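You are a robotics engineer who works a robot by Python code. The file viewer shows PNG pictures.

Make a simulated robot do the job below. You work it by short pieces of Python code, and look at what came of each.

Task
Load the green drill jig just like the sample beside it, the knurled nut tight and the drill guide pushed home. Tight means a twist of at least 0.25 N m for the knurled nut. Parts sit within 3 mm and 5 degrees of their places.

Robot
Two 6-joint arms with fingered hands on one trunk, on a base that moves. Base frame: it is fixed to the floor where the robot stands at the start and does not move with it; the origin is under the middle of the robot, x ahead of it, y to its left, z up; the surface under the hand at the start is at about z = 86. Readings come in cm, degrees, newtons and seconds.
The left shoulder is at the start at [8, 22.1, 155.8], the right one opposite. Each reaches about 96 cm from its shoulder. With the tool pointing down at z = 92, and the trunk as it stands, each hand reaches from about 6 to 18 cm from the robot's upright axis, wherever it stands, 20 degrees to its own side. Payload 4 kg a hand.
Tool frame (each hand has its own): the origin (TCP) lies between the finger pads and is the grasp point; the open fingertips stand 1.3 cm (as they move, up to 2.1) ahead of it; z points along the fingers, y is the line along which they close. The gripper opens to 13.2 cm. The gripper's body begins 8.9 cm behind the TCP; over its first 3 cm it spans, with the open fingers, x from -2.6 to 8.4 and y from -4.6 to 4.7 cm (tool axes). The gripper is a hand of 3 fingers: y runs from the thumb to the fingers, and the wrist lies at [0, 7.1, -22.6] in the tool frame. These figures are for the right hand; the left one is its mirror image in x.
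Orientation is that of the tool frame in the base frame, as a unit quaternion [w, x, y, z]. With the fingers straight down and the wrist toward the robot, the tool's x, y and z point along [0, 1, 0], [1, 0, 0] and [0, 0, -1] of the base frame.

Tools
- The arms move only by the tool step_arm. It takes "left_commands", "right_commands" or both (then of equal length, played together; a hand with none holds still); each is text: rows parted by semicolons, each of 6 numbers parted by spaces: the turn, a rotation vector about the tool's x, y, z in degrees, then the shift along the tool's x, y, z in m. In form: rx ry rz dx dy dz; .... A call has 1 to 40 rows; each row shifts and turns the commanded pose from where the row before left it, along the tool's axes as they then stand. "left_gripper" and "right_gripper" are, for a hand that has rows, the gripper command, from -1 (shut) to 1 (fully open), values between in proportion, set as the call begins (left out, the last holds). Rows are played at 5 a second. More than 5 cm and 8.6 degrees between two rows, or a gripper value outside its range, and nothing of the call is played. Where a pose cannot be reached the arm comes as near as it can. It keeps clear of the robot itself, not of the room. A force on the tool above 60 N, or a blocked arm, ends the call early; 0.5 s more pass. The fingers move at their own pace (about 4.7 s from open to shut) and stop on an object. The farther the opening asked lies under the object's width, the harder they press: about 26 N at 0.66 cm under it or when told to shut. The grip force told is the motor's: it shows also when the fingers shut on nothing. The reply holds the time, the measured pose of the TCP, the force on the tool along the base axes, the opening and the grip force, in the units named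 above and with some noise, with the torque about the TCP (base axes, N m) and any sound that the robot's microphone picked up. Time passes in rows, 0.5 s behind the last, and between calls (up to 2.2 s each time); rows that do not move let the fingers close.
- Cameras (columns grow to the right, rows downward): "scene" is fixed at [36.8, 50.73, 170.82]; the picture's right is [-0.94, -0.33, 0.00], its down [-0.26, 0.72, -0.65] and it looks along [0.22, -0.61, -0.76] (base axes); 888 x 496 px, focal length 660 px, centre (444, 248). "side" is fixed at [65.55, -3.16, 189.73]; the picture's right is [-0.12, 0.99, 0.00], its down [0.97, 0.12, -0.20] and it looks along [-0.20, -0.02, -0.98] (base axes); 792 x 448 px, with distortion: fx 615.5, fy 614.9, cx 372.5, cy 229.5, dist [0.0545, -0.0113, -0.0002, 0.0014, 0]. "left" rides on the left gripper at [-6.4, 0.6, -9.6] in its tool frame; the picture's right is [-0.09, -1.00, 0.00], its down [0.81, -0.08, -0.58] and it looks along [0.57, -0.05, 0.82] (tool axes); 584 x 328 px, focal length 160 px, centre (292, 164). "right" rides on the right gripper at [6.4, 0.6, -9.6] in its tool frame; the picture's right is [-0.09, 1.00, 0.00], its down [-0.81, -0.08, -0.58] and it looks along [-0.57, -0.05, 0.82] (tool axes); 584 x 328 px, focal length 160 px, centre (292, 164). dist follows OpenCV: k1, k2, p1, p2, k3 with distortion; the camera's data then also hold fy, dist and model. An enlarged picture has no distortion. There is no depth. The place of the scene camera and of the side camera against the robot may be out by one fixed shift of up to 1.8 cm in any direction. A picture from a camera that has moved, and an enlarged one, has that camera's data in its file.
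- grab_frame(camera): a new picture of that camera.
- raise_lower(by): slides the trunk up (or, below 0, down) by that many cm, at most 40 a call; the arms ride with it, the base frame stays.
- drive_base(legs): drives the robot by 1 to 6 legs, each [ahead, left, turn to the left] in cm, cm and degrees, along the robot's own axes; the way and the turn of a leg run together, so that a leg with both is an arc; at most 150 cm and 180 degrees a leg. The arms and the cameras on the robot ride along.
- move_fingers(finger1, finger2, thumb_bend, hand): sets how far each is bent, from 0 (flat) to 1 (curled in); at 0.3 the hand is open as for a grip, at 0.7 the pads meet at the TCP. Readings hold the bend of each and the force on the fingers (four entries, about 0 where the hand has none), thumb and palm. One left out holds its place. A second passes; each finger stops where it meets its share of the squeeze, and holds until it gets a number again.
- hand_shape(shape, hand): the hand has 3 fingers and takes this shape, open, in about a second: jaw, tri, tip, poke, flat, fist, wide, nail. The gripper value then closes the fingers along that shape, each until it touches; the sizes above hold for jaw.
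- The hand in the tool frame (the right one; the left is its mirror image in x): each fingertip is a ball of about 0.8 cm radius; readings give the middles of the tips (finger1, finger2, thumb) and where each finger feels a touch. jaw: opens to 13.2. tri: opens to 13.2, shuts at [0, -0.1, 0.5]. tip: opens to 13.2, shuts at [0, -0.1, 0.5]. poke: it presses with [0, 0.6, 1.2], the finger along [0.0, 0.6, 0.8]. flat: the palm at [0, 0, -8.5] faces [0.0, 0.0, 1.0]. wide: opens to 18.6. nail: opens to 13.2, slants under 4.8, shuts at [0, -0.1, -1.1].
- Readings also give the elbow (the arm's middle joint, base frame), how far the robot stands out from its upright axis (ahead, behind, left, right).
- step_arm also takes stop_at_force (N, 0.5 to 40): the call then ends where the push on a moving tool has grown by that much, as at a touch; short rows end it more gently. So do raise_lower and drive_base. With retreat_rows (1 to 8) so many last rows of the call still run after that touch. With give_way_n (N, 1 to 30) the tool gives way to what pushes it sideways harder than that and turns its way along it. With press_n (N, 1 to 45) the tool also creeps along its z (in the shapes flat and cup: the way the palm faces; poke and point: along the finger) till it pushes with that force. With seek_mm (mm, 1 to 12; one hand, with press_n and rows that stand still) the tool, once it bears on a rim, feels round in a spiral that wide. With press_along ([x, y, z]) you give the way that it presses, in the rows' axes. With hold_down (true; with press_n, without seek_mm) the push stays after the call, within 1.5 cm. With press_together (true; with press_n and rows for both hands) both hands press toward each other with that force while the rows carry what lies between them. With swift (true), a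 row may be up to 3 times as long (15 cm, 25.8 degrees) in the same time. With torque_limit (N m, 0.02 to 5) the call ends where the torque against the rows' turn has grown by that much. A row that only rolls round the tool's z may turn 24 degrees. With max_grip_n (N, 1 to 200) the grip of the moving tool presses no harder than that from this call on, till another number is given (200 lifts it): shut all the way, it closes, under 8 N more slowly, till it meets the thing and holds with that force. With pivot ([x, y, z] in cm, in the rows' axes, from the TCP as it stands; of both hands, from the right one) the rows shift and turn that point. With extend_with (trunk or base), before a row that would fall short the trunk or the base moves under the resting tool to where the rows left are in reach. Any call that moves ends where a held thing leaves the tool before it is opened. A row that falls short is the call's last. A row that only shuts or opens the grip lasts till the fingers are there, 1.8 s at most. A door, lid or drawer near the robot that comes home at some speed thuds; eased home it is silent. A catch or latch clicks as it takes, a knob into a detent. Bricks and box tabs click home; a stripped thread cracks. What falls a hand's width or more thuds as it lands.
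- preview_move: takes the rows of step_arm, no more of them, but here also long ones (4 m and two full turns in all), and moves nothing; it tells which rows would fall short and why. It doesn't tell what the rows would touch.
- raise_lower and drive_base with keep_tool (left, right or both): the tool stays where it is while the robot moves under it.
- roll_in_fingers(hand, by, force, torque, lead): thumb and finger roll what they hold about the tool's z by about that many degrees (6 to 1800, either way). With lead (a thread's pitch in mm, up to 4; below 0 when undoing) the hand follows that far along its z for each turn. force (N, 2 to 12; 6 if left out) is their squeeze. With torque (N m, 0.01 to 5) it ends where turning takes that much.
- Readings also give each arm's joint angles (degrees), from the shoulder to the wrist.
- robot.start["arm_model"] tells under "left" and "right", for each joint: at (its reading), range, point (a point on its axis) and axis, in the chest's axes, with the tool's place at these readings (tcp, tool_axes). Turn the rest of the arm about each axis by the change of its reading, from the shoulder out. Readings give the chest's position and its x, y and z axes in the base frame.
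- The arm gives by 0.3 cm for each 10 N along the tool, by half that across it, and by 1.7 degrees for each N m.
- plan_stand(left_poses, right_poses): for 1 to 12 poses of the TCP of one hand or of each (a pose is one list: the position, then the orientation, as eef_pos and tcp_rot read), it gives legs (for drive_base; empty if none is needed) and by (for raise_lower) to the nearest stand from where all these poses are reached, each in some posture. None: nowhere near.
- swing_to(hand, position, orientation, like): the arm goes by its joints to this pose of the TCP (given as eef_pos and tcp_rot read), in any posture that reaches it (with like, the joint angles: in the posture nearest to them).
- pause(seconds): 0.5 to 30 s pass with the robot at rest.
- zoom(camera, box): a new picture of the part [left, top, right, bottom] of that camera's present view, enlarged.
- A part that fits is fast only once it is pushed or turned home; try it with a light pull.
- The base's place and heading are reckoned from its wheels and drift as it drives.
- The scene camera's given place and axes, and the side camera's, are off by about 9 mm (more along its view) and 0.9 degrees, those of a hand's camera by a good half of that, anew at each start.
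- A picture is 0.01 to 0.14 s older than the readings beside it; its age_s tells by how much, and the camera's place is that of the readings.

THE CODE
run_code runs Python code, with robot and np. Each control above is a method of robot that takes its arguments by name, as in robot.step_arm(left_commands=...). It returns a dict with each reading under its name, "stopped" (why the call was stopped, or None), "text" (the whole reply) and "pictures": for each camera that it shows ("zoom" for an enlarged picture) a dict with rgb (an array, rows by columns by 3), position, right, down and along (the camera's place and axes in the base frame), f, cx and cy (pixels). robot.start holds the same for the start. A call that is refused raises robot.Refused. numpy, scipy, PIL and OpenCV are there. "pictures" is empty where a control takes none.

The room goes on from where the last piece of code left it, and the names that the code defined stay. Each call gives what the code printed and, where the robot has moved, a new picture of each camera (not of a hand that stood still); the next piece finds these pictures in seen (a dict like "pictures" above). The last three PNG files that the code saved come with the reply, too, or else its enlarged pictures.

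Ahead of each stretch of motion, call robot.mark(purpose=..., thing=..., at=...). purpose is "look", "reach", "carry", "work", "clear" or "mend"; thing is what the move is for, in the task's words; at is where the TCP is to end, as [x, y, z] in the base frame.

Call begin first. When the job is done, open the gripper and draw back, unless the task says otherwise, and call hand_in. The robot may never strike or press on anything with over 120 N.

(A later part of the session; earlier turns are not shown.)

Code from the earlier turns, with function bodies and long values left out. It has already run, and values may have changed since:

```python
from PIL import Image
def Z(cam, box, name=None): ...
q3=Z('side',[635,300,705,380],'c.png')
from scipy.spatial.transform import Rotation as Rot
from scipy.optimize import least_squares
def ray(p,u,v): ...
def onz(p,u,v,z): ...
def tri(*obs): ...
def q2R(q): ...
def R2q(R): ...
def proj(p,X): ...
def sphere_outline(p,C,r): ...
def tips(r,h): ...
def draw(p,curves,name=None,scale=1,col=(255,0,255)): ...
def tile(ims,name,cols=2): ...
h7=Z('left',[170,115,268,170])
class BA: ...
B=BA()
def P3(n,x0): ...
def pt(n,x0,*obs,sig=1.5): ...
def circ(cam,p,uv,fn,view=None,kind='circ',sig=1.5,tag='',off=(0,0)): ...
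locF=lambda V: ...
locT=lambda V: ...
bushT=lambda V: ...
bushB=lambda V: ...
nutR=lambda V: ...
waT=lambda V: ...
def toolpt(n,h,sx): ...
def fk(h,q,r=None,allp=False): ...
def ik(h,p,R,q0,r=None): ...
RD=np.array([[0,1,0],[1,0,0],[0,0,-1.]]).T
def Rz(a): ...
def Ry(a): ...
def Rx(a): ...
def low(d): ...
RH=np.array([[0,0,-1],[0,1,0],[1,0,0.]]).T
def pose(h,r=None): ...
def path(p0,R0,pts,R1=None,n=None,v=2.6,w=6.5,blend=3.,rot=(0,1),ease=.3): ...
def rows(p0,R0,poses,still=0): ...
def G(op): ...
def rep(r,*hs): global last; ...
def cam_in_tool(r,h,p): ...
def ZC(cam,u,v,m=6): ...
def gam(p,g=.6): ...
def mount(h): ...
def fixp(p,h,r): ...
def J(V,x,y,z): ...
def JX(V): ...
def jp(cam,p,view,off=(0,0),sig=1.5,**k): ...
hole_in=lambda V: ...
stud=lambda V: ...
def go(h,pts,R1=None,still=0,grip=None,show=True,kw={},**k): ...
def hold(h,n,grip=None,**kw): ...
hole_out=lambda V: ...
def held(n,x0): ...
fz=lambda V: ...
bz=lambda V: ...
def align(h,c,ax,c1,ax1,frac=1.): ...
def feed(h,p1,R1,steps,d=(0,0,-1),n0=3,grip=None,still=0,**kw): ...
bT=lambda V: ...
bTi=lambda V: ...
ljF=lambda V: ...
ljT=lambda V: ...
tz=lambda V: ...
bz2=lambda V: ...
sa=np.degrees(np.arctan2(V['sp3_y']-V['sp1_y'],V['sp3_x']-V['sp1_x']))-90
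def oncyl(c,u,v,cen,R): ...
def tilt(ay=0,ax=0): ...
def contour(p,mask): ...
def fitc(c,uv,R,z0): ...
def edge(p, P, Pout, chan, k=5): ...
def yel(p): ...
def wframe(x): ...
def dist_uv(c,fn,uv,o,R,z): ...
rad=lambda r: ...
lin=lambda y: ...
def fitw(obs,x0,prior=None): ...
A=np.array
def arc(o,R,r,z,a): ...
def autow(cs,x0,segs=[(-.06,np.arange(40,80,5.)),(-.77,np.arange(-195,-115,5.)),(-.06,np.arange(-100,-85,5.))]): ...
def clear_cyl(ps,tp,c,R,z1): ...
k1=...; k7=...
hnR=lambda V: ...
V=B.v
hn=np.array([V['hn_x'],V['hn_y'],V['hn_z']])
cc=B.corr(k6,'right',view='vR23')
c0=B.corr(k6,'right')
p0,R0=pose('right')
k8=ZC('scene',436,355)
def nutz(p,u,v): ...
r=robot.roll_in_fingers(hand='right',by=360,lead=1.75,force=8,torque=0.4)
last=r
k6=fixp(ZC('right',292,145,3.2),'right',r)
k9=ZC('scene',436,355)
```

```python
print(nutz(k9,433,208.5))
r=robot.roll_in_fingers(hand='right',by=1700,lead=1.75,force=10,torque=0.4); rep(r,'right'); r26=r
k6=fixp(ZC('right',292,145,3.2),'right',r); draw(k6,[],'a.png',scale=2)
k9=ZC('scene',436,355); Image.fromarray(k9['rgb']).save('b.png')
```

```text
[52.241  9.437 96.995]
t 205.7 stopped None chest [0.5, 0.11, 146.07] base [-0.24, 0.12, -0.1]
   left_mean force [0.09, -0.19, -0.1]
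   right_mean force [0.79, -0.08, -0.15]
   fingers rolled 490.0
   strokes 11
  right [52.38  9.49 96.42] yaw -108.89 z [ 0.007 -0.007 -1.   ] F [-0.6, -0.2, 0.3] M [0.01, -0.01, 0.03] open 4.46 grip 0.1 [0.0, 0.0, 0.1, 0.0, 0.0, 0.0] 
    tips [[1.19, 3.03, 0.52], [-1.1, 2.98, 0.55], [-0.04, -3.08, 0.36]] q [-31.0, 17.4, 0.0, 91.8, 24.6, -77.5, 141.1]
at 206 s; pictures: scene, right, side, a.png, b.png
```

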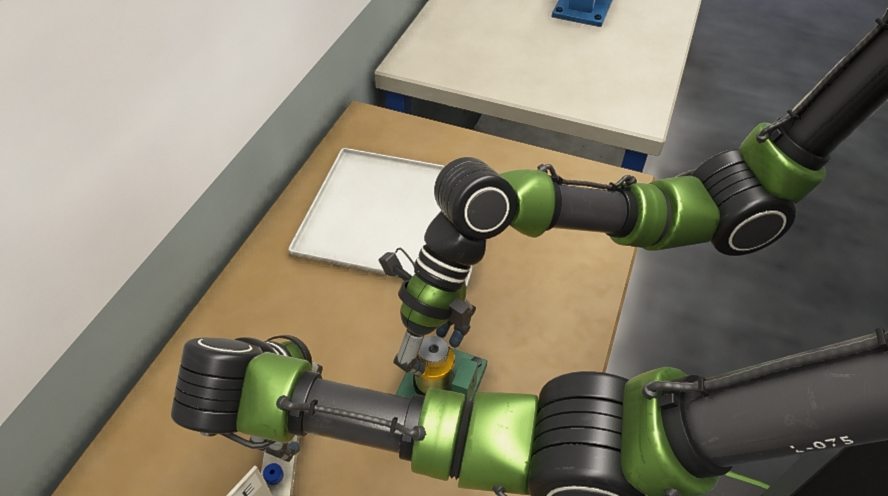

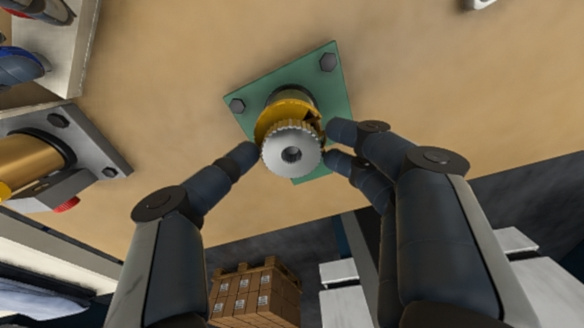

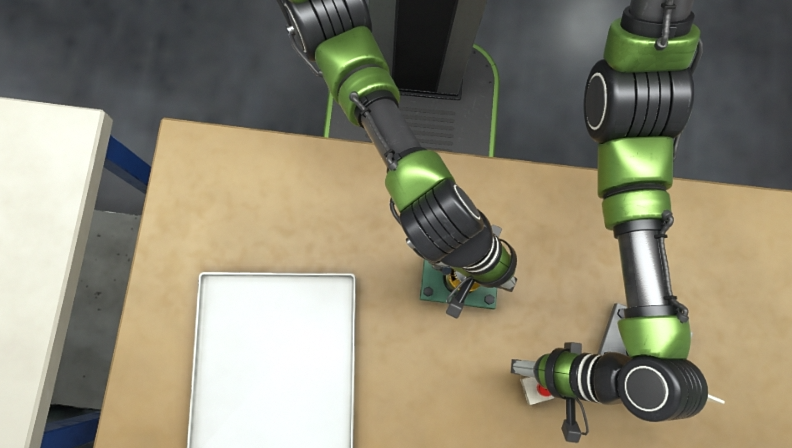

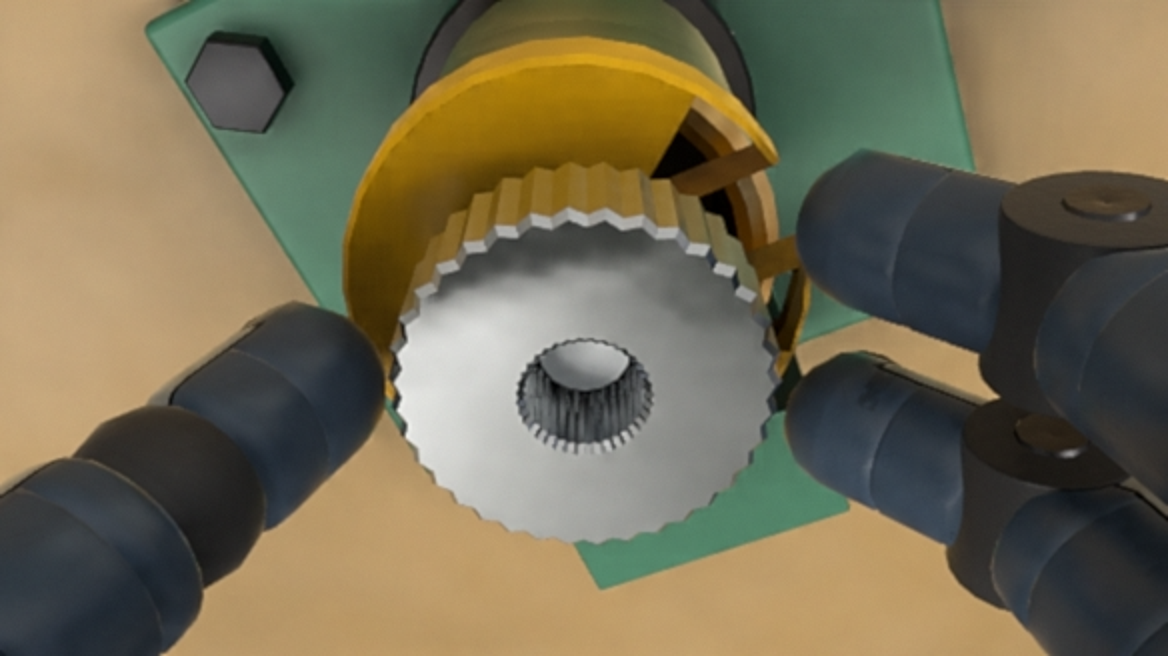

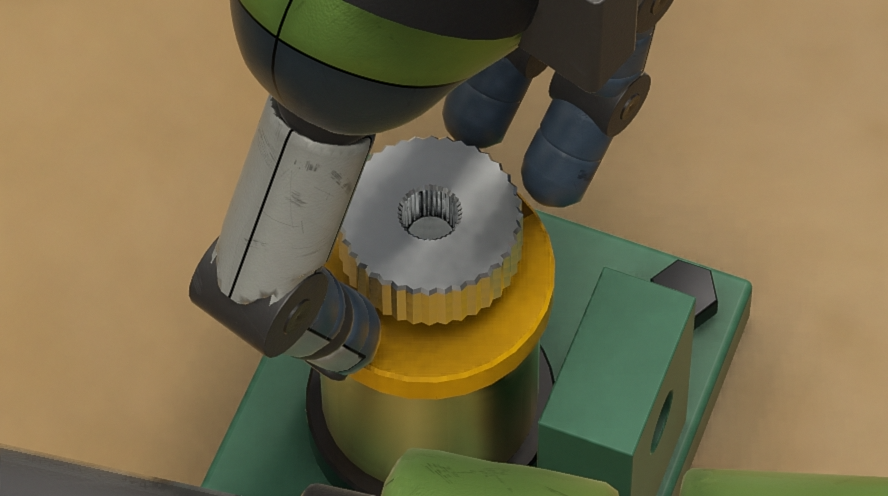

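```python
jc=np.array([B.v['j_x'],B.v['j_y']])
def nut_h(p,z0):
    c=B.corr(p,'scene'); a=c['rgb'].astype(np.float32); ch=(a[...,0]-a[...,2])/(a[...,0]+a[...,2]+1)*200; z=z0
    for k in (8,5):
        o=np.array([*jc,z]); ang=np.arange(-80,-38,1.5)
        uv=edge(c,arc(o,np.eye(3),1.95,0,ang),arc(o,np.eye(3),2.1,0,ang),ch,k)
        z=least_squares(lambda x:dist_uv(c,rad(1.93),uv,np.array([*jc,x[0]]),np.eye(3),0),[z],loss='soft_l1').x[0]
    return z
print(nutz(k9,430,212),nut_h(k9,96.9))
c=B.corr(k6,'right'); x,e=fitc(c,A([(389,375),(781,385),(585,545),(587,207)])/2,1.99,96.8); print(x,e,k6['Rt'].T@(x-k6['tcp']))
zn=nutz(k9,430,212)[2]; dzc=zn-nut_h(k9,96.9)
def roll_rows(a,n,dz=0):
    t=(np.arange(n)+.5)/n; w=np.minimum(1,np.minimum(t,1-t)/.2); w/=w.sum()
    return [f'0 0 {a*x:.4f} 0 0 {dz*x/100:.6f}' for x in w]
def yaw(R): return np.degrees(np.arctan2(R[1,1],R[0,1]))
def back(zn,y1=-45,opened=False,gain=.6):
    p0,R0=pose('right'); R1=Rz(y1)@RD; a=yaw(R0)-y1
    tgt=np.array([*jc,zn-.2])-R1@[0,.04,0]
    Rm=R0@Rz(a); d=Rm.T@(tgt-p0)*gain/100; rv=Rot.from_matrix(Rm.T@R1).as_rotvec(degrees=True)*gain
    rr=([] if opened else ['0 0 0 0 0 0'])+roll_rows(a,max(3,int(round(abs(a)/13))))+[' '.join(f'{v:.6f}' for v in (*rv,*d))]
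    return rep(robot.step_arm(right_commands='; '.join(rr),right_gripper=G(4.9)),'right')
def stroke(y1=-133):
    a=yaw(pose('right')[1])-y1
    rr=['0 0 0 0 0 0']*3+roll_rows(a,8,dz=.16*a/360)
    return rep(robot.step_arm(right_commands='; '.join(rr),right_gripper=-1,max_grip_n=14,torque_limit=.25),'right')
r=back(zn,opened=True,gain=.9)
try:
    r=stroke()
    k9=ZC('scene',436,355); Image.fromarray(k9['rgb']).save('b.png'); print('nut',nut_h(k9,zn)+dzc)
except robot.Refused as e: print('refused',e)
```

```text
[52.302  9.461 96.854] 96.78797304931494
[52.43   9.498 96.927] 0.006126586377664722 [ 0.049 -0.022 -0.507]
t 207.3 stopped None chest [0.53, 0.12, 146.07] base [-0.24, 0.12, -0.1]
   right joints allow a turn about the tool's z of [90.0, 0.0]
  right [52.3   9.53 96.48] yaw -45.18 z [ 0.002 -0.004 -1.   ] F [-0.3, -0.2, 0.4] M [0.01, 0.02, 0.03] open 4.86 grip 0.1 [0.0, 0.1, 0.1, 0.0, 0.0, 0.0] 
    tips [[1.26, 3.14, 0.48], [-1.14, 3.24, 0.55], [-0.03, -3.29, 0.39]] q [-28.6, 28.8, 0.0, 74.7, 40.9, -110.6, 86.2]
t 210.9 stopped None chest [0.54, 0.19, 146.02] base [-0.24, 0.12, -0.1]
   right_touch [[0.94, 1.87, 0.55], [-0.94, 1.74, 0.52], [0.08, -1.85, 0.45]]
   right joints allow a turn about the tool's z of [0.0, -90.0]
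  right [52.31  9.54 96.43] yaw -132.81 z [ 0.007 -0.003 -1.   ] F [3.4, 2.2, -0.3] M [-0.01, 0.0, 0.05] open 3.29 grip 13.7 [5.9, 4.8, 0.0, 0.0, 15.5, 0.0] 
    tips [[1.17, 2.37, 0.45], [-1.18, 2.25, 0.49], [0.01, -2.52, 0.33]] q [-34.0, 15.4, 0.0, 94.9, 8.6, -70.8, 166.8]
nut 96.82398079096106
at 211 s; pictures: scene, right, side, b.png
```

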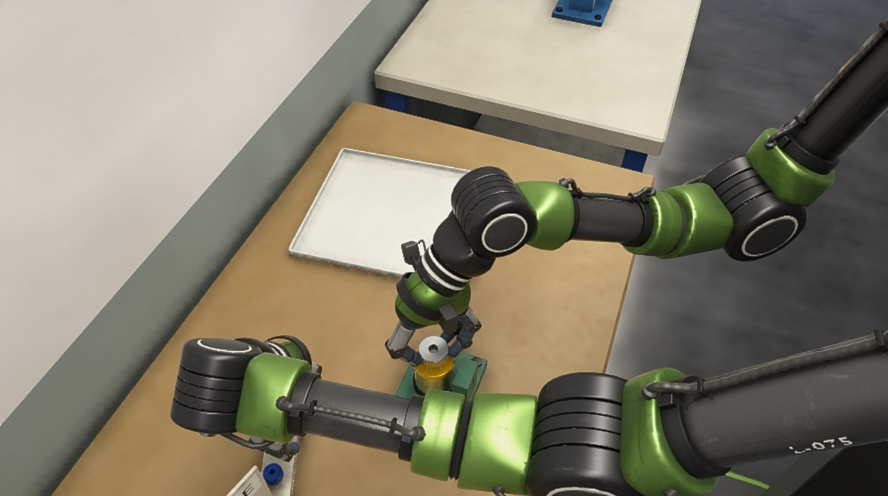

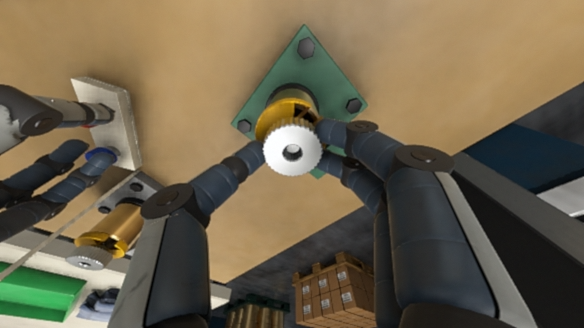

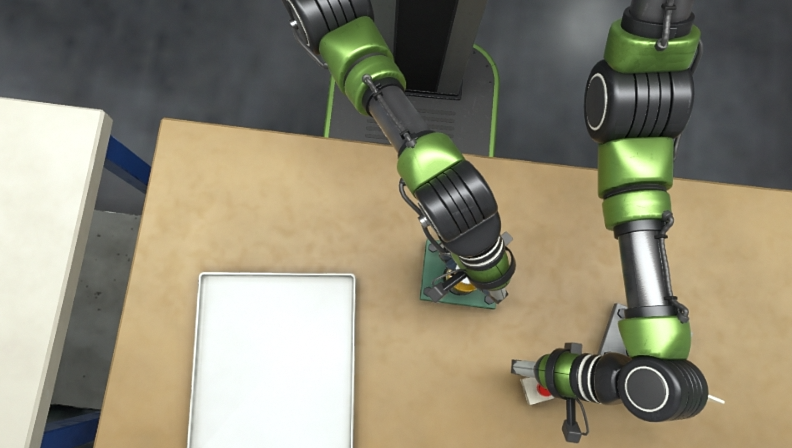

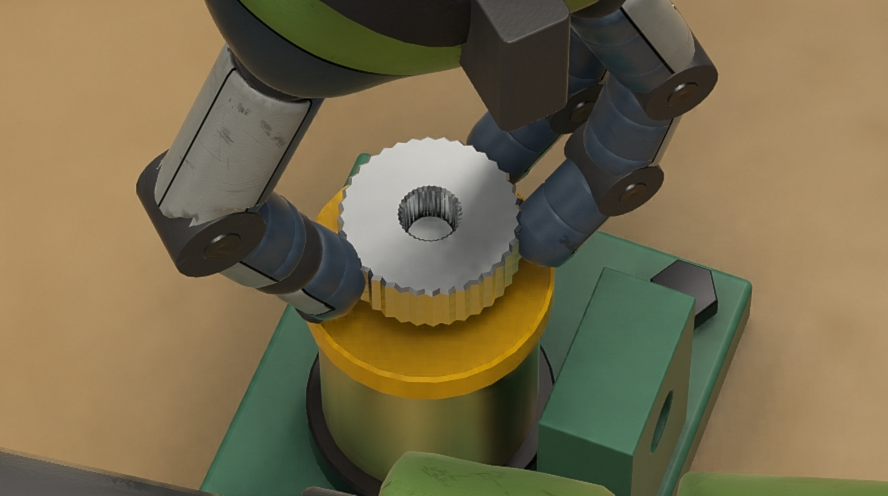

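```python
import io,contextlib
zn=nut_h(k9,zn)+dzc
def brief(r): 
    p,R=pose('right',r); print(r['time'],r['stopped'],p,'yaw %.1f'%yaw(R),R[:2,2],'F',r['right_wrist_force'],'M',r['right_moment'],'open',r['right_opening'],r['right_finger forces'],[l for l in r['text'].split('\n') if 'sound' in l or 'hear' in l])
for i in range(8):
    with contextlib.redirect_stdout(io.StringIO()): ra=back(zn-.02)
    brief(ra)
    if ra['stopped'] or max(ra['right_finger forces'])>1: break
    with contextlib.redirect_stdout(io.StringIO()): r=stroke()
    brief(r)
    k9=ZC('scene',436,355); zn=nut_h(k9,zn-dzc-.04)+dzc; print('   nut',round(zn,3))
    if r['stopped'] or abs(r['right_moment'][2])>.12 or zn<96.5 or np.linalg.norm(r['right_wrist_force'])>12: break
Image.fromarray(k9['rgb']).save('b.png')
```

```text
214.6 None [52.19  9.41 96.58] yaw -45.2 [0. 0.] F [-0.2, -0.5, -0.1] M [0.03, 0.0, -0.01] open 4.88 [0.0, 0.0, 0.0, 0.0, 0.0, 0.0] []
218.2 None [52.27  9.59 96.47] yaw -133.2 [0.001 0.002] F [1.0, 1.9, -0.5] M [0.0, 0.01, 0.04] open 3.32 [6.6, 5.0, 0.0, 0.1, 14.1, 0.0] []
   nut 96.779
221.3 None [52.16  9.32 96.5 ] yaw -45.0 [ 0.001 -0.002] F [-0.4, 0.1, 0.0] M [-0.01, 0.01, 0.01] open 4.9 [0.0, 0.0, 0.0, 0.1, 0.0, 0.1] []
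225.2 None [52.19  9.55 96.56] yaw -133.2 [-0.003  0.008] F [1.1, 4.5, -0.1] M [-0.02, 0.02, 0.05] open 3.32 [6.7, 5.2, 0.1, 0.0, 15.3, 0.1] []
   nut 96.735
228.6 None [52.18  9.41 96.6 ] yaw -44.6 [ 0.002 -0.004] F [-0.5, 0.5, 0.7] M [0.01, 0.02, -0.01] open 4.9 [0.0, 0.0, 0.0, 0.0, 0.1, 0.0] []
232.4 None [52.18  9.51 96.5 ] yaw -133.3 [ 0.    -0.004] F [0.0, 5.5, 0.0] M [0.04, 0.03, 0.04] open 3.27 [6.8, 5.3, 0.0, 0.1, 15.4, 0.1] []
   nut 96.696
236.3 None [52.14  9.35 96.45] yaw -44.8 [ 0.004 -0.005] F [0.2, -0.2, -0.8] M [-0.01, 0.03, -0.02] open 4.93 [0.1, 0.0, 0.2, 0.0, 0.1, 0.0] []
240.1 None [52.15  9.41 96.33] yaw -133.1 [ 0.003 -0.003] F [-2.8, 1.0, -0.2] M [-0.06, 0.0, 0.05] open 3.3 [7.2, 6.1, 0.0, 0.0, 12.0, 0.0] []
   nut 96.656
243.0 None [52.37  9.43 96.42] yaw -45.1 [0. 0.] F [-0.3, -0.9, 0.1] M [0.0, 0.01, 0.01] open 4.92 [0.0, 0.0, 0.0, 0.0, 0.1, 0.0] []
246.6 None [52.29  9.39 96.31] yaw -132.9 [-0.004 -0.   ] F [-2.4, 2.4, 0.3] M [0.0, 0.04, 0.03] open 3.26 [7.0, 6.4, 0.1, 0.0, 12.5, 0.0] []
   nut 96.609
249.8 None [52.4   9.48 96.36] yaw -45.0 [ 0.003 -0.003] F [0.1, 0.0, 0.1] M [0.01, 0.01, -0.02] open 4.9 [0.0, 0.0, 0.1, 0.0, 0.1, 0.0] []
253.4 None [52.43  9.47 96.35] yaw -132.7 [-0.001 -0.002] F [-0.7, 0.1, -0.2] M [-0.03, 0.02, 0.02] open 3.3 [7.6, 6.3, 0.0, 0.1, 12.7, 0.0] []
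   nut 96.57
256.5 None [52.24  9.52 96.37] yaw -45.0 [ 0.005 -0.002] F [-0.5, 0.4, 0.0] M [-0.01, -0.02, -0.04] open 4.87 [0.0, 0.1, 0.1, 0.1, 0.0, 0.0] []
259.9 stopped in row 10 (right hand): the torque grew by the amount asked; the commanded pose is now the measured one [52.41  9.56 96.34] yaw -110.0 [-0.003 -0.004] F [-0.1, 1.7, -0.5] M [-0.03, -0.02, -0.07] open 3.24 [6.5, 8.0, 0.1, 0.0, 14.1, 0.0] []
   nut 96.537
at 260 s; pictures: scene, right, side, b.png
```

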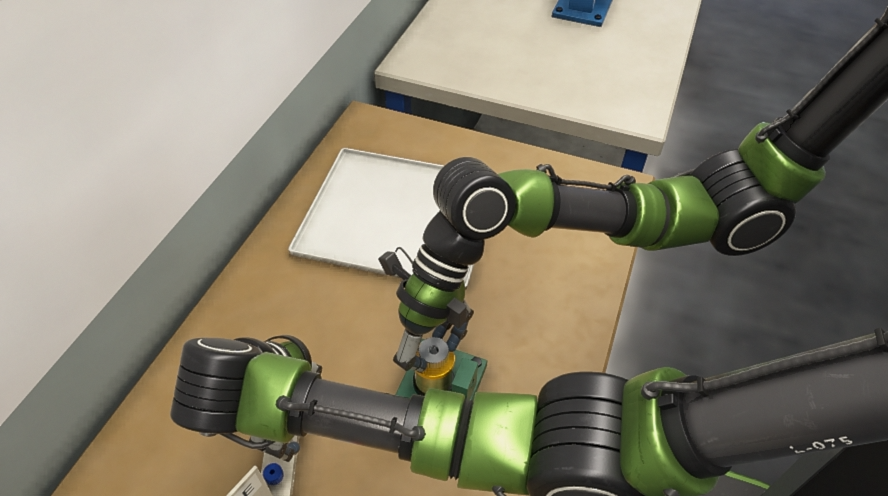

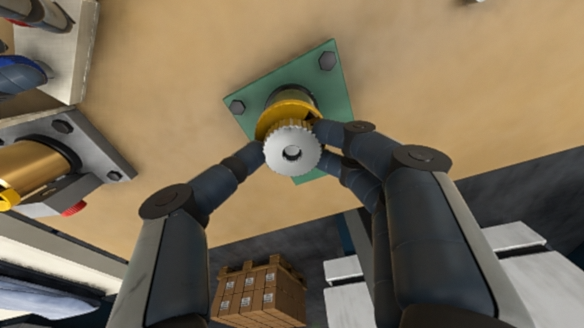

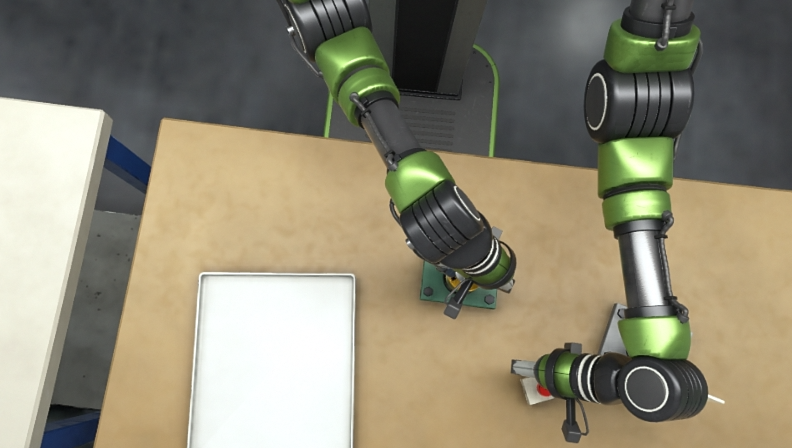

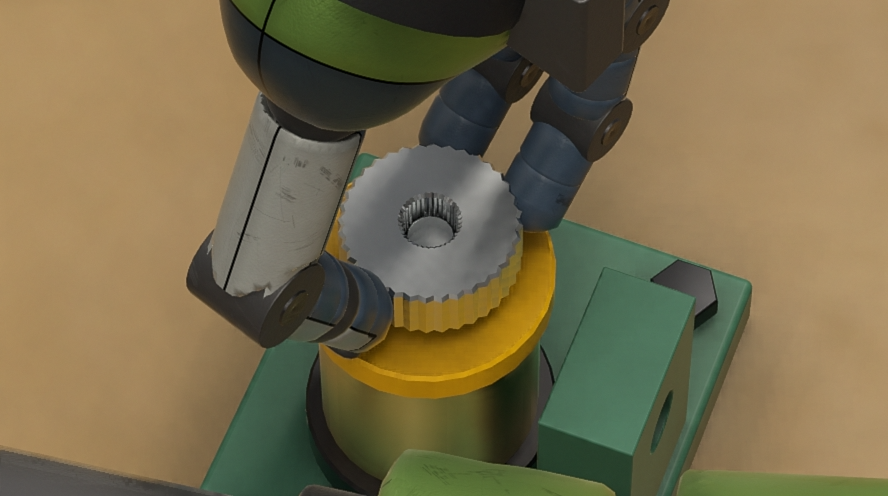

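```python
r27=last; ka=fixp(ZC('right',292,135,3.2),'right',last)
rr=['0 0 0 0 0 0']*2+['0 0 1.5 0 0 0']*13
r=rep(robot.step_arm(right_commands='; '.join(rr),right_gripper=-1,max_grip_n=26,torque_limit=.48),'right'); r28=r
kb=fixp(ZC('right',292,135,3.2),'right',r); tile([draw(ka,[],scale=2),draw(kb,[],scale=2)],'a.png',1)
k10=ZC('scene',436,355); Image.fromarray(k10['rgb']).save('b.png'); print('nut',nut_h(k10,zn-dzc)+dzc)
```

```text
t 262.8 stopped stopped in row 9 (right hand): the torque grew by the amount asked; the commanded pose is now the measured one chest [0.56, 0.07, 146.1] base [-0.24, 0.12, -0.1]
   right_touch [[0.91, 1.85, 0.46], [-0.87, 1.78, 0.5], [0.13, -1.86, 0.29]]
   right joints allow a turn about the tool's z of [20.0, -80.0]
   stopped in row 9 (right hand) the torque grew by the amount asked; the commanded pose is now the measured one
  right [52.44  9.56 96.31] yaw -117.29 z [-0.005 -0.005 -1.   ] F [0.1, 1.5, -0.2] M [-0.03, -0.01, 0.35] open 3.26 grip 26.2 [15.1, 13.1, 0.0, 0.1, 26.7, 0.0] 
    tips [[1.19, 2.25, 0.52], [-1.16, 2.25, 0.46], [0.01, -2.59, 0.32]] q [-31.6, 16.9, 0.0, 92.3, 20.0, -74.7, 149.7]
nut 96.5454409635711
at 263 s; pictures: scene, right, side, a.png, b.png
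```

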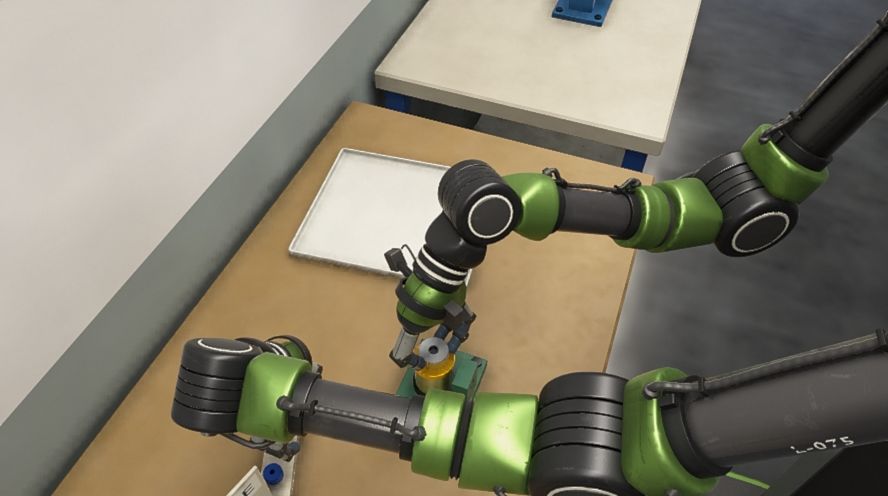

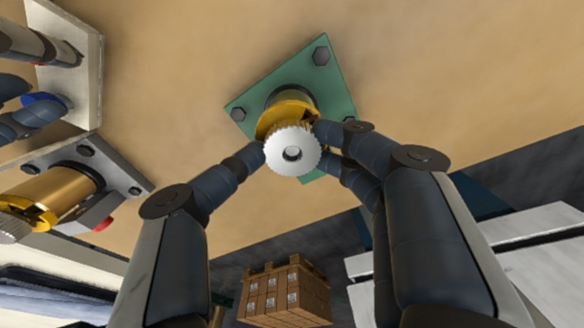

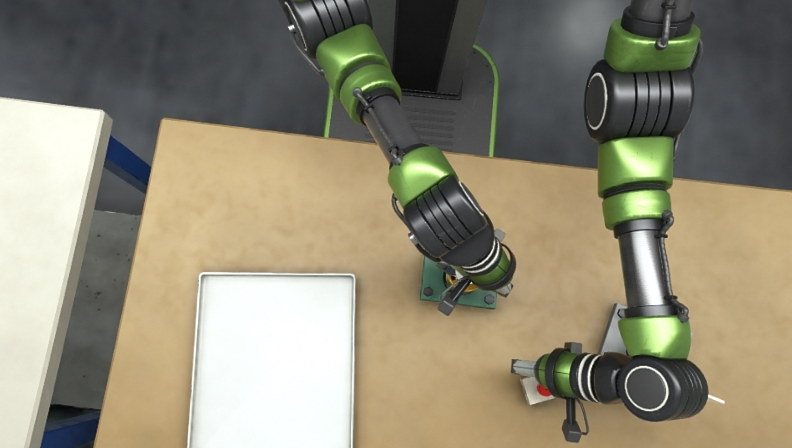

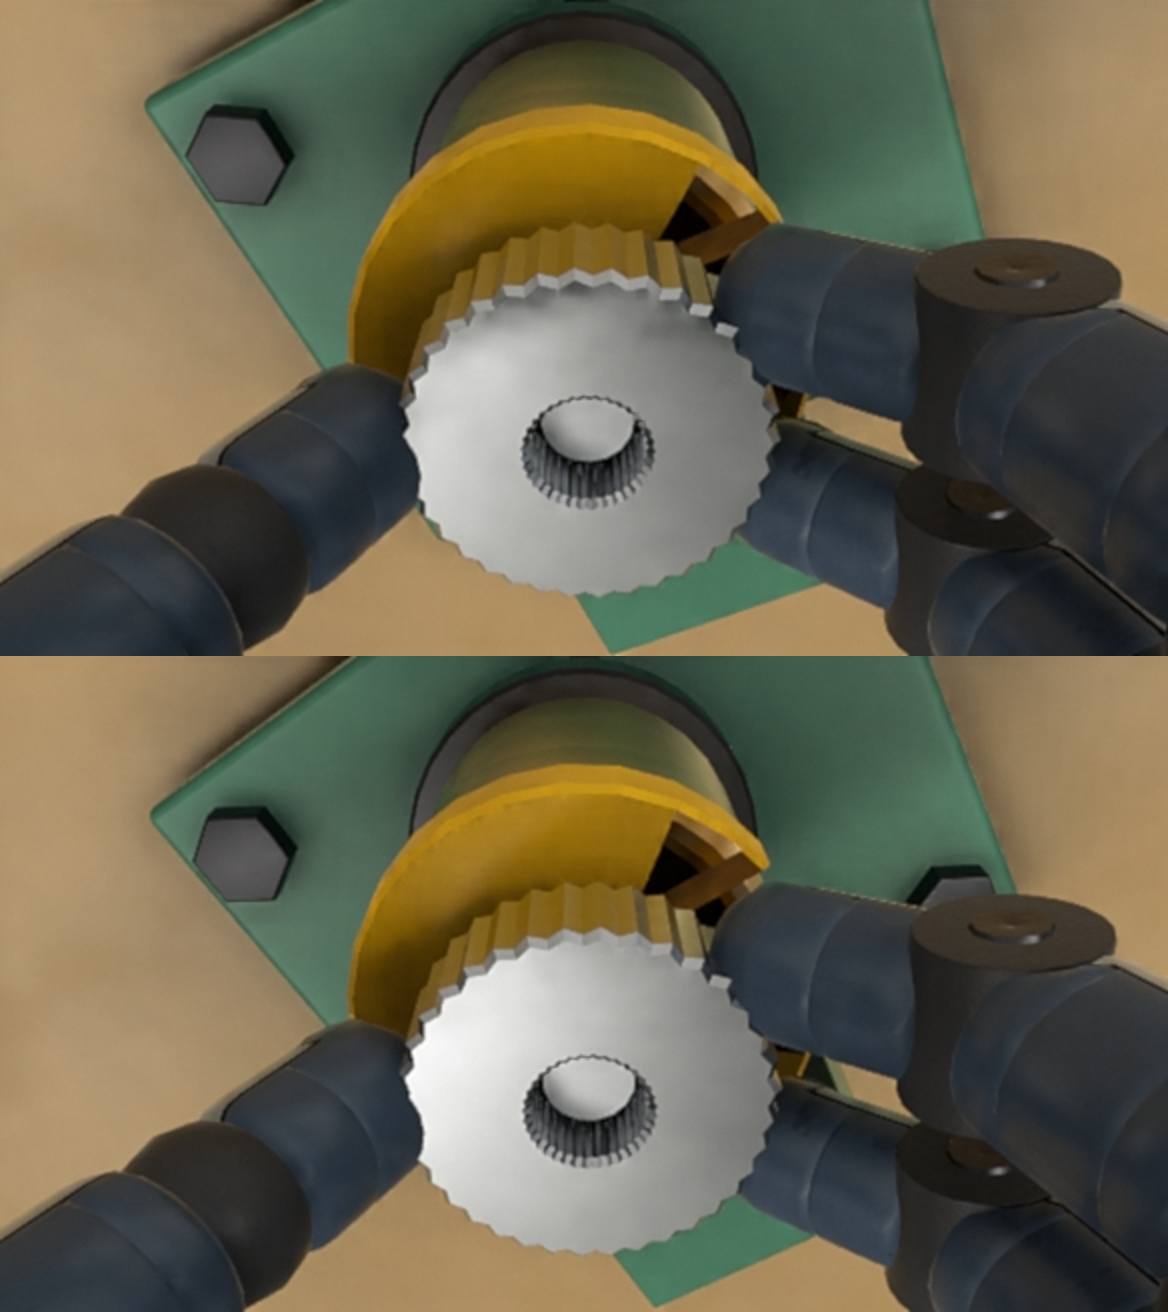

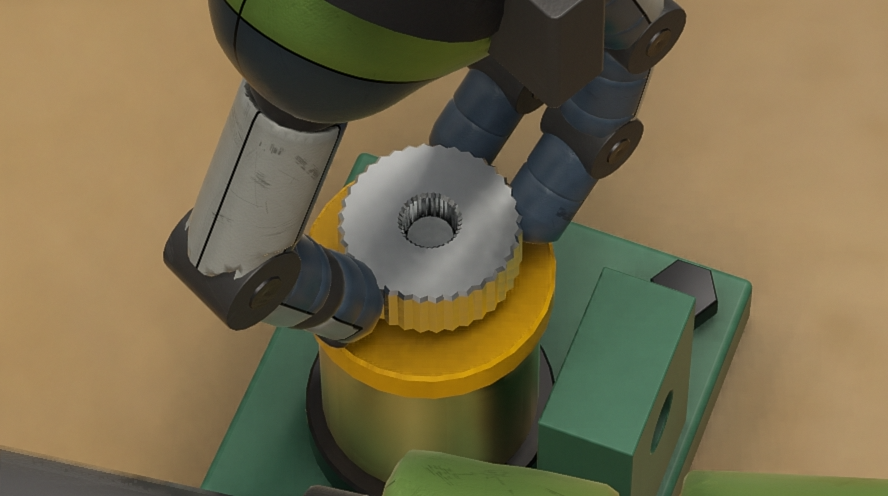

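```python
L1=fixp(ZC('left',278,112),'left',last); draw(L1,[],'a.png',scale=2)
R1_=fixp(ZC('right',30,55,5),'right',last); draw(R1_,[],'b.png',scale=2)
draw(h7,[],'c.png',scale=2)
```

```text
at 263 s; pictures: a.png, b.png, c.png
```

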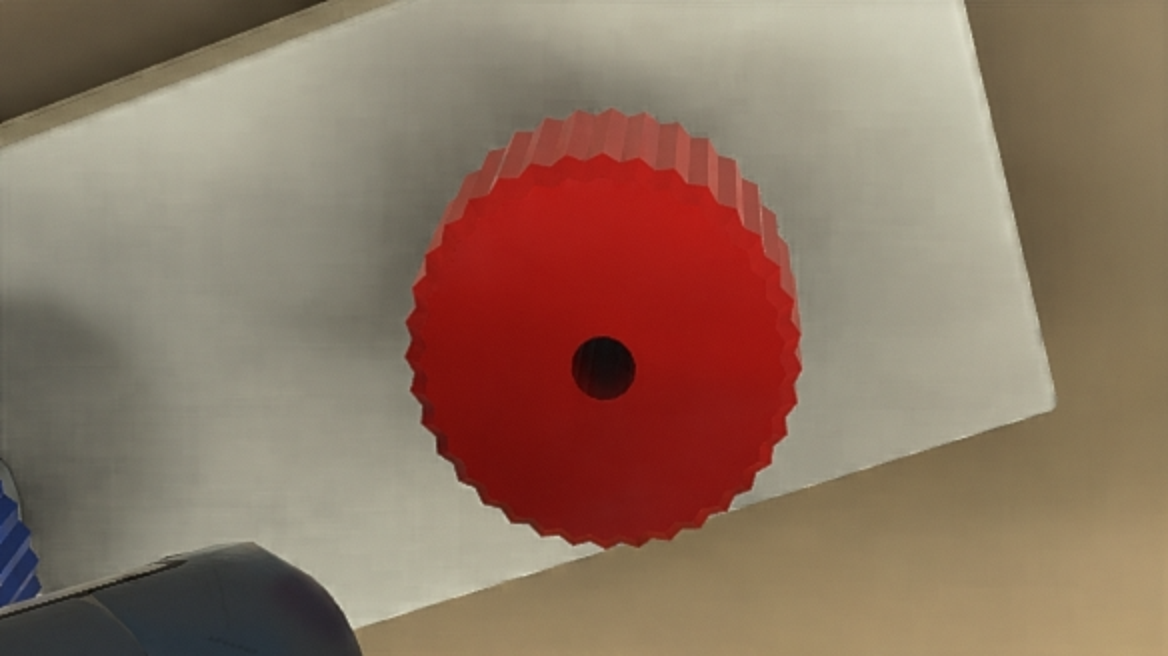

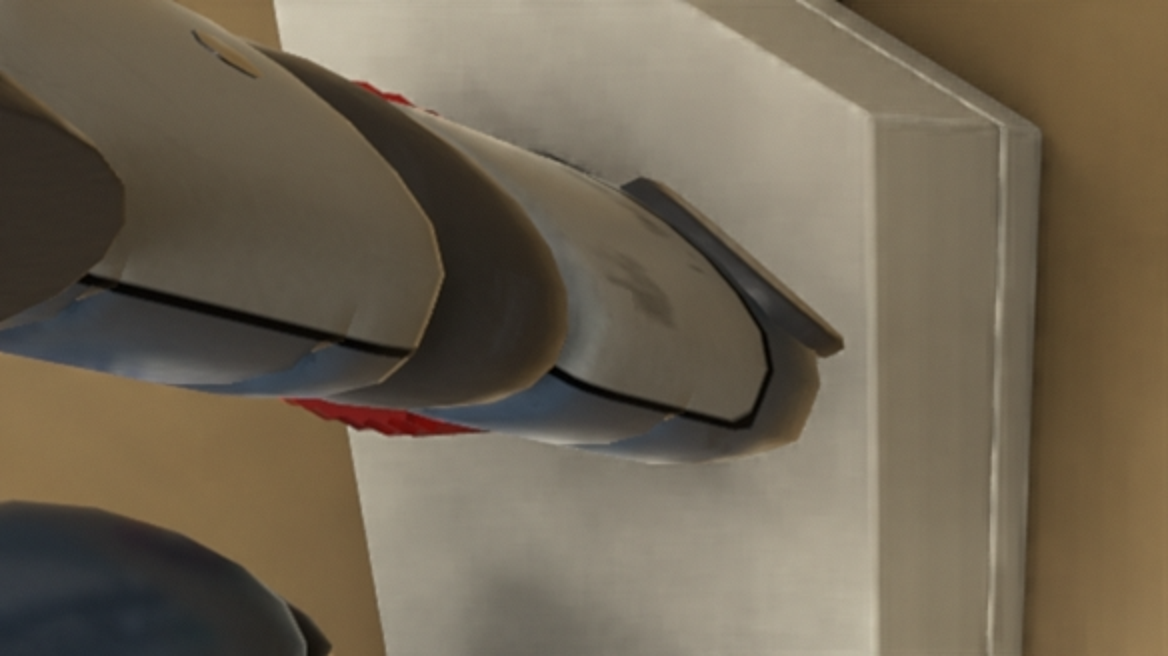

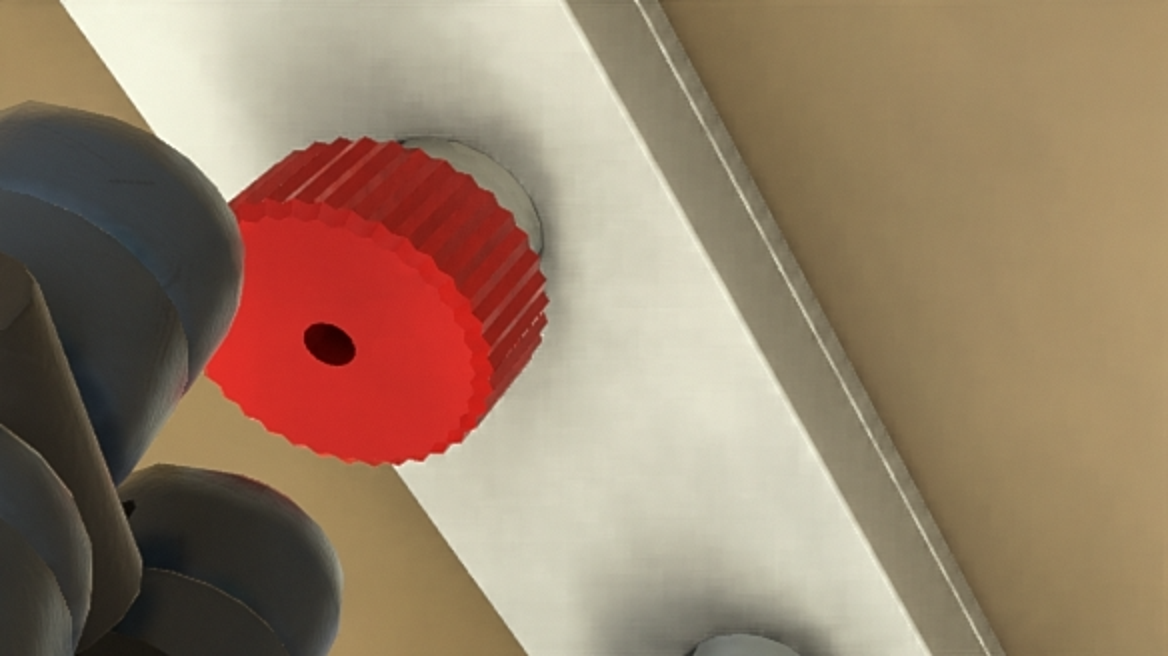

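```python
pt('red',(68,23,90),('left',L1,603.5/2,368/2,'vL28'),sig=1); pt('rk1',(68,20,88),('left',L1,1053/2,409/2,'vL28'),sig=2.5)
B.var('red_H',1.3,.5);B.var('red_r',.7,.1)
rT=lambda V:[V['red_x'],V['red_y'],V['red_z']-.1,V['red_R']]; rB=lambda V:[V['red_x'],V['red_y'],V['red_z']-V['red_H'],V['red_R']]
circ('left',L1,A([(404,355),(802,368),(604,153),(606,548)])/2,rT,'vL28',sig=1,tag='rT')
circ('left',L1,A([(613,107),(679,122),(516,133)])/2,rB,'vL28',sig=1,tag='rB')
circ('left',h7,A([(366,137),(550,299),(469,176),(341,137)])/2,rB,'vL0',sig=1,tag='rB')
circ('left',h7,A([(373,466),(284,199),(494,375)])/2,rT,'vL0',sig=1,tag='rT')
B.solve(); B.show('left','vL28','red','rk1','j_h','j_p'); V=B.v
c=B.corr(q3,'side'); so=np.array([V['sp1_x'],V['sp1_y']]); nn=-np.array([np.cos(np.radians(sa)),np.sin(np.radians(sa))])
print('sample head sticks out',[(onz(c,*uv,91.26)[:2]-so)@nn for uv in [(338,41),(429,67)]])
gg=np.array([V['red_x'],V['red_y']-.2,V['red_z']]); RL=Rz(90)@RD; RHj=Rz(V['j_a'])@RH
hole=J(V,-V['j_po'],0,V['j_hz']); ex=JX(V); print('hole',hole)
pre=hole-ex*4.6-RHj[:,1]*.2
ps=path(gg,RL,[gg+[0,0,5],[55,23,101],[41,19,99],pre+[-1.5,0,1],pre],RHj,v=2.4,w=5,blend=5,rot=(.12,.9)); print(len(ps))
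q=np.array(last['left_joint angles'])
for p,R in ps:
    q,e=ik('left',p,R,q,last); P=fk('left',q,last,True)[2]; print(np.round(p,1),np.round(q),round(e,2),'elbow',np.round(P[3]),'wrist',np.round(P[5]),'thumbPIP',np.round(p+R@[0,-6.6,-4.3],1))
```

```text
cost 199.8
  big circ right locF [ 0.46  0.84 -0.84  0.02 -4.03  1.51]
  big circ right waT [-0.84 -0.2  -1.39  1.87  3.13  2.7 ]
left_t0=0.22±0.04  left_r0=-0.44±0.15  left_t1=-0.17±0.06  left_r1=0.50±0.11  left_t2=0.30±0.07  left_r2=0.63±0.08
vL28_t0=0.05±0.02  vL28_r0=-0.07±0.07  vL28_t1=0.04±0.02  vL28_r1=0.07±0.07  vL28_t2=0.02±0.04  vL28_r2=0.01±0.08
red_x=68.49±0.03  red_y=23.63±0.02  red_z=89.98±0.09  red_R=1.19±0.01  red_H=1.30±0.03  red_r=0.70±0.10
rk1_x=67.57±0.04  rk1_y=20.44±0.03  rk1_z=87.66±0.12
j_hz=91.24±0.09  j_hr=0.73±0.02  j_hR=0.76±0.05
j_pi=3.34±0.01  j_po=5.50±0.02  j_pw=2.08±0.01  j_pz=93.32±0.09
sample head sticks out [np.float64(1.2983685943683145), np.float64(1.5742295386528524)]
hole [46.807  9.621 91.244]
33
[68.5 23.4 90.1] [  8.  41.   0.  42.  39. -90.  80.] 0.0 elbow [ 35.  26. 120.] wrist [ 68.  31. 113.] thumbPIP [68.5 16.8 94.4]
[68.5 23.4 90.4] [  8.  41.   0.  43.  39. -91.  80.] 0.0 elbow [ 35.  26. 120.] wrist [ 68.  31. 113.] thumbPIP [68.5 16.8 94.7]
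[68.4 23.4 90.9] [  8.  40.   0.  45.  39. -91.  81.] 0.0 elbow [ 35.  26. 120.] wrist [ 68.  31. 113.] thumbPIP [68.4 16.8 95.2]
[68.4 23.4 91.5] [  8.  40.   0.  47.  40. -93.  82.] 0.0 elbow [ 35.  26. 120.] wrist [ 68.  31. 114.] thumbPIP [68.4 16.8 95.8]
[68.2 23.4 92.4] [  8.  39.   0.  50.  40. -94.  83.] 0.0 elbow [ 34.  26. 119.] wrist [ 68.  30. 115.] thumbPIP [68.2 16.8 96.7]
[67.8 23.4 93.4] [  8.  38.   0.  53.  40. -96.  85.] 0.0 elbow [ 34.  26. 119.] wrist [ 68.  30. 116.] thumbPIP [67.8 16.8 97.7]
[67.2 23.4 94.5] [  8.  36.   0.  58.  40. -99.  87.] 0.0 elbow [ 33.  26. 118.] wrist [ 67.  30. 117.] thumbPIP [67.2 16.8 98.8]
[66.2 23.4 95.6] [   8.   33.    0.   66.   41. -100.   88.] 0.0 elbow [ 31.  25. 117.] wrist [ 65.  30. 118.] thumbPIP [66.  16.8 99.9]
[64.8 23.3 96.5] [   9.   28.    0.   76.   41. -101.   88.] 0.0 elbow [ 29.  25. 115.] wrist [ 62.  30. 119.] thumbPIP [ 64.3  16.7 100.8]
[63.2 23.3 97.4] [   9.   22.    0.   85.   42. -101.   87.] 0.0 elbow [ 25.  25. 113.] wrist [ 59.  30. 119.] thumbPIP [ 62.3  16.7 101.6]
[61.4 23.2 98.1] [  10.   17.    0.   94.   43. -100.   86.] 0.0 elbow [ 22.  25. 111.] wrist [ 55.  30. 120.] thumbPIP [ 60.2  16.6 102.3]
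[59.7 23.1 98.9] [ 11.  12.   0. 101.  44. -98.  83.] 0.0 elbow [ 19.  24. 110.] wrist [ 51.  30. 120.] thumbPIP [ 58.   16.6 103. ]
[57.9 23.  99.6] [ 12.   6.   0. 108.  45. -96.  81.] 0.0 elbow [ 16.  24. 109.] wrist [ 48.  30. 120.] thumbPIP [ 55.9  16.5 103.5]
[ 56.   22.9 100.1] [ 12.   1.   0. 113.  46. -93.  77.] 0.0 elbow [ 12.  23. 109.] wrist [ 44.  30. 119.] thumbPIP [ 53.7  16.3 103.8]
[ 54.1  22.6 100.4] [ 13.  -5.   0. 118.  47. -89.  73.] 0.0 elbow [  9.  22. 108.] wrist [ 41.  30. 119.] thumbPIP [ 51.5  16.  103.9]
[ 52.2  22.2 100.5] [ 14. -10.   0. 122.  49. -85.  67.] 0.0 elbow [  5.  21. 109.] wrist [ 37.  29. 117.] thumbPIP [ 49.3  15.6 103.7]
[ 50.4  21.7 100.3] [ 15. -16.   0. 124.  52. -80.  60.] 0.0 elbow [  2.  20. 109.] wrist [ 34.  29. 116.] thumbPIP [ 47.2  15.1 103.3]
[ 48.5  21.2 100.1] [ 16. -22.   0. 125.  55. -74.  53.] 0.0 elbow [ -2.  19. 110.] wrist [ 31.  29. 114.] thumbPIP [ 45.1  14.6 102.8]
[46.7 20.6 99.8] [ 17. -27.   0. 125.  59. -70.  44.] 0.0 elbow [ -5.  18. 111.] wrist [ 28.  28. 112.] thumbPIP [ 43.   14.1 102.2]
[44.9 20.1 99.5] [ 18. -32.   0. 125.  65. -66.  34.] 0.0 elbow [ -8.  17. 112.] wrist [ 25.  28. 110.] thumbPIP [ 41.   13.5 101.6]
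[43.2 19.2 99. ] [ 17. -35.   0. 123.  71. -62.  23.] 0.0 elbow [-10.  17. 113.] wrist [ 23.  27. 108.] thumbPIP [ 39.1  12.7 100.8]
[41.9 18.  98.2] [ 15. -38.   0. 120.  79. -57.  11.] 0.0 elbow [-11.  17. 114.] wrist [ 21.  26. 105.] thumbPIP [37.7 11.5 99.6]
[41.1 16.6 97.2] [ 10. -39.   0. 115.  88. -51.  -1.] 0.0 elbow [-12.  18. 115.] wrist [ 19.  24. 103.] thumbPIP [36.8 10.1 98.3]
[40.9 15.1 96.2] [  3. -38.   0. 110. 100. -45. -14.] 0.0 elbow [-12.  21. 114.] wrist [ 19.  23. 100.] thumbPIP [36.5  8.6 96.9]
[40.8 13.7 95.2] [ -4. -37.   0. 104. 113. -41. -29.] 0.0 elbow [-11.  24. 114.] wrist [19. 21. 97.] thumbPIP [36.4  7.2 95.6]
[40.8 12.5 94.4] [-10. -35.   0.  99. 125. -39. -43.] 0.0 elbow [-10.  25. 113.] wrist [18. 20. 95.] thumbPIP [36.4  6.1 94.4]
[40.9 11.5 93.6] [-15. -34.   0.  96. 133. -37. -50.] 0.0 elbow [ -9.  27. 113.] wrist [19. 19. 94.] thumbPIP [36.4  5.1 93.6]
[41.1 10.7 92.9] [-19. -33.   0.  94. 139. -35. -55.] 0.0 elbow [ -8.  28. 112.] wrist [19. 18. 93.] thumbPIP [36.6  4.3 92.9]
[41.3 10.1 92.3] [-22. -32.   0.  93. 143. -35. -58.] 0.0 elbow [ -7.  28. 112.] wrist [19. 18. 92.] thumbPIP [36.8  3.7 92.3]
[41.6  9.8 91.8] [-23. -31.   0.  91. 145. -34. -60.] 0.0 elbow [ -7.  28. 112.] wrist [19. 17. 92.] thumbPIP [37.1  3.3 91.8]
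[41.9  9.6 91.5] [-23. -30.   0.  90. 146. -34. -61.] 0.0 elbow [ -6.  28. 112.] wrist [20. 17. 91.] thumbPIP [37.4  3.1 91.5]
[42.1  9.5 91.3] [-23. -29.   0.  90. 145. -35. -61.] 0.0 elbow [ -6.  28. 112.] wrist [20. 17. 91.] thumbPIP [37.7  3.1 91.3]
[42.2  9.5 91.2] [-23. -29.   0.  89. 145. -35. -60.] 0.0 elbow [ -6.  28. 112.] wrist [20. 17. 91.] thumbPIP [37.7  3.1 91.2]
at 263 s; pictures: none, as the robot has not moved
```

```python
b1_=ZC('side',572,368,5); Image.fromarray(gam(b1_,.7)['rgb']).save('a.png')
b2_=ZC('scene',445,300,5); Image.fromarray(gam(b2_,.7)['rgb']).save('b.png')
print(pose('left'),pose('right'))
```

```text
(array([65.94, 23.03, 92.  ]), array([[-0.999,  0.038,  0.004],
       [ 0.038,  0.999, -0.002],
       [-0.004, -0.002, -1.   ]])) (array([52.44,  9.56, 96.31]), array([[ 0.889, -0.459, -0.005],
       [-0.459, -0.889, -0.005],
       [-0.002,  0.007, -1.   ]]))
at 263 s; pictures: a.png, b.png
```

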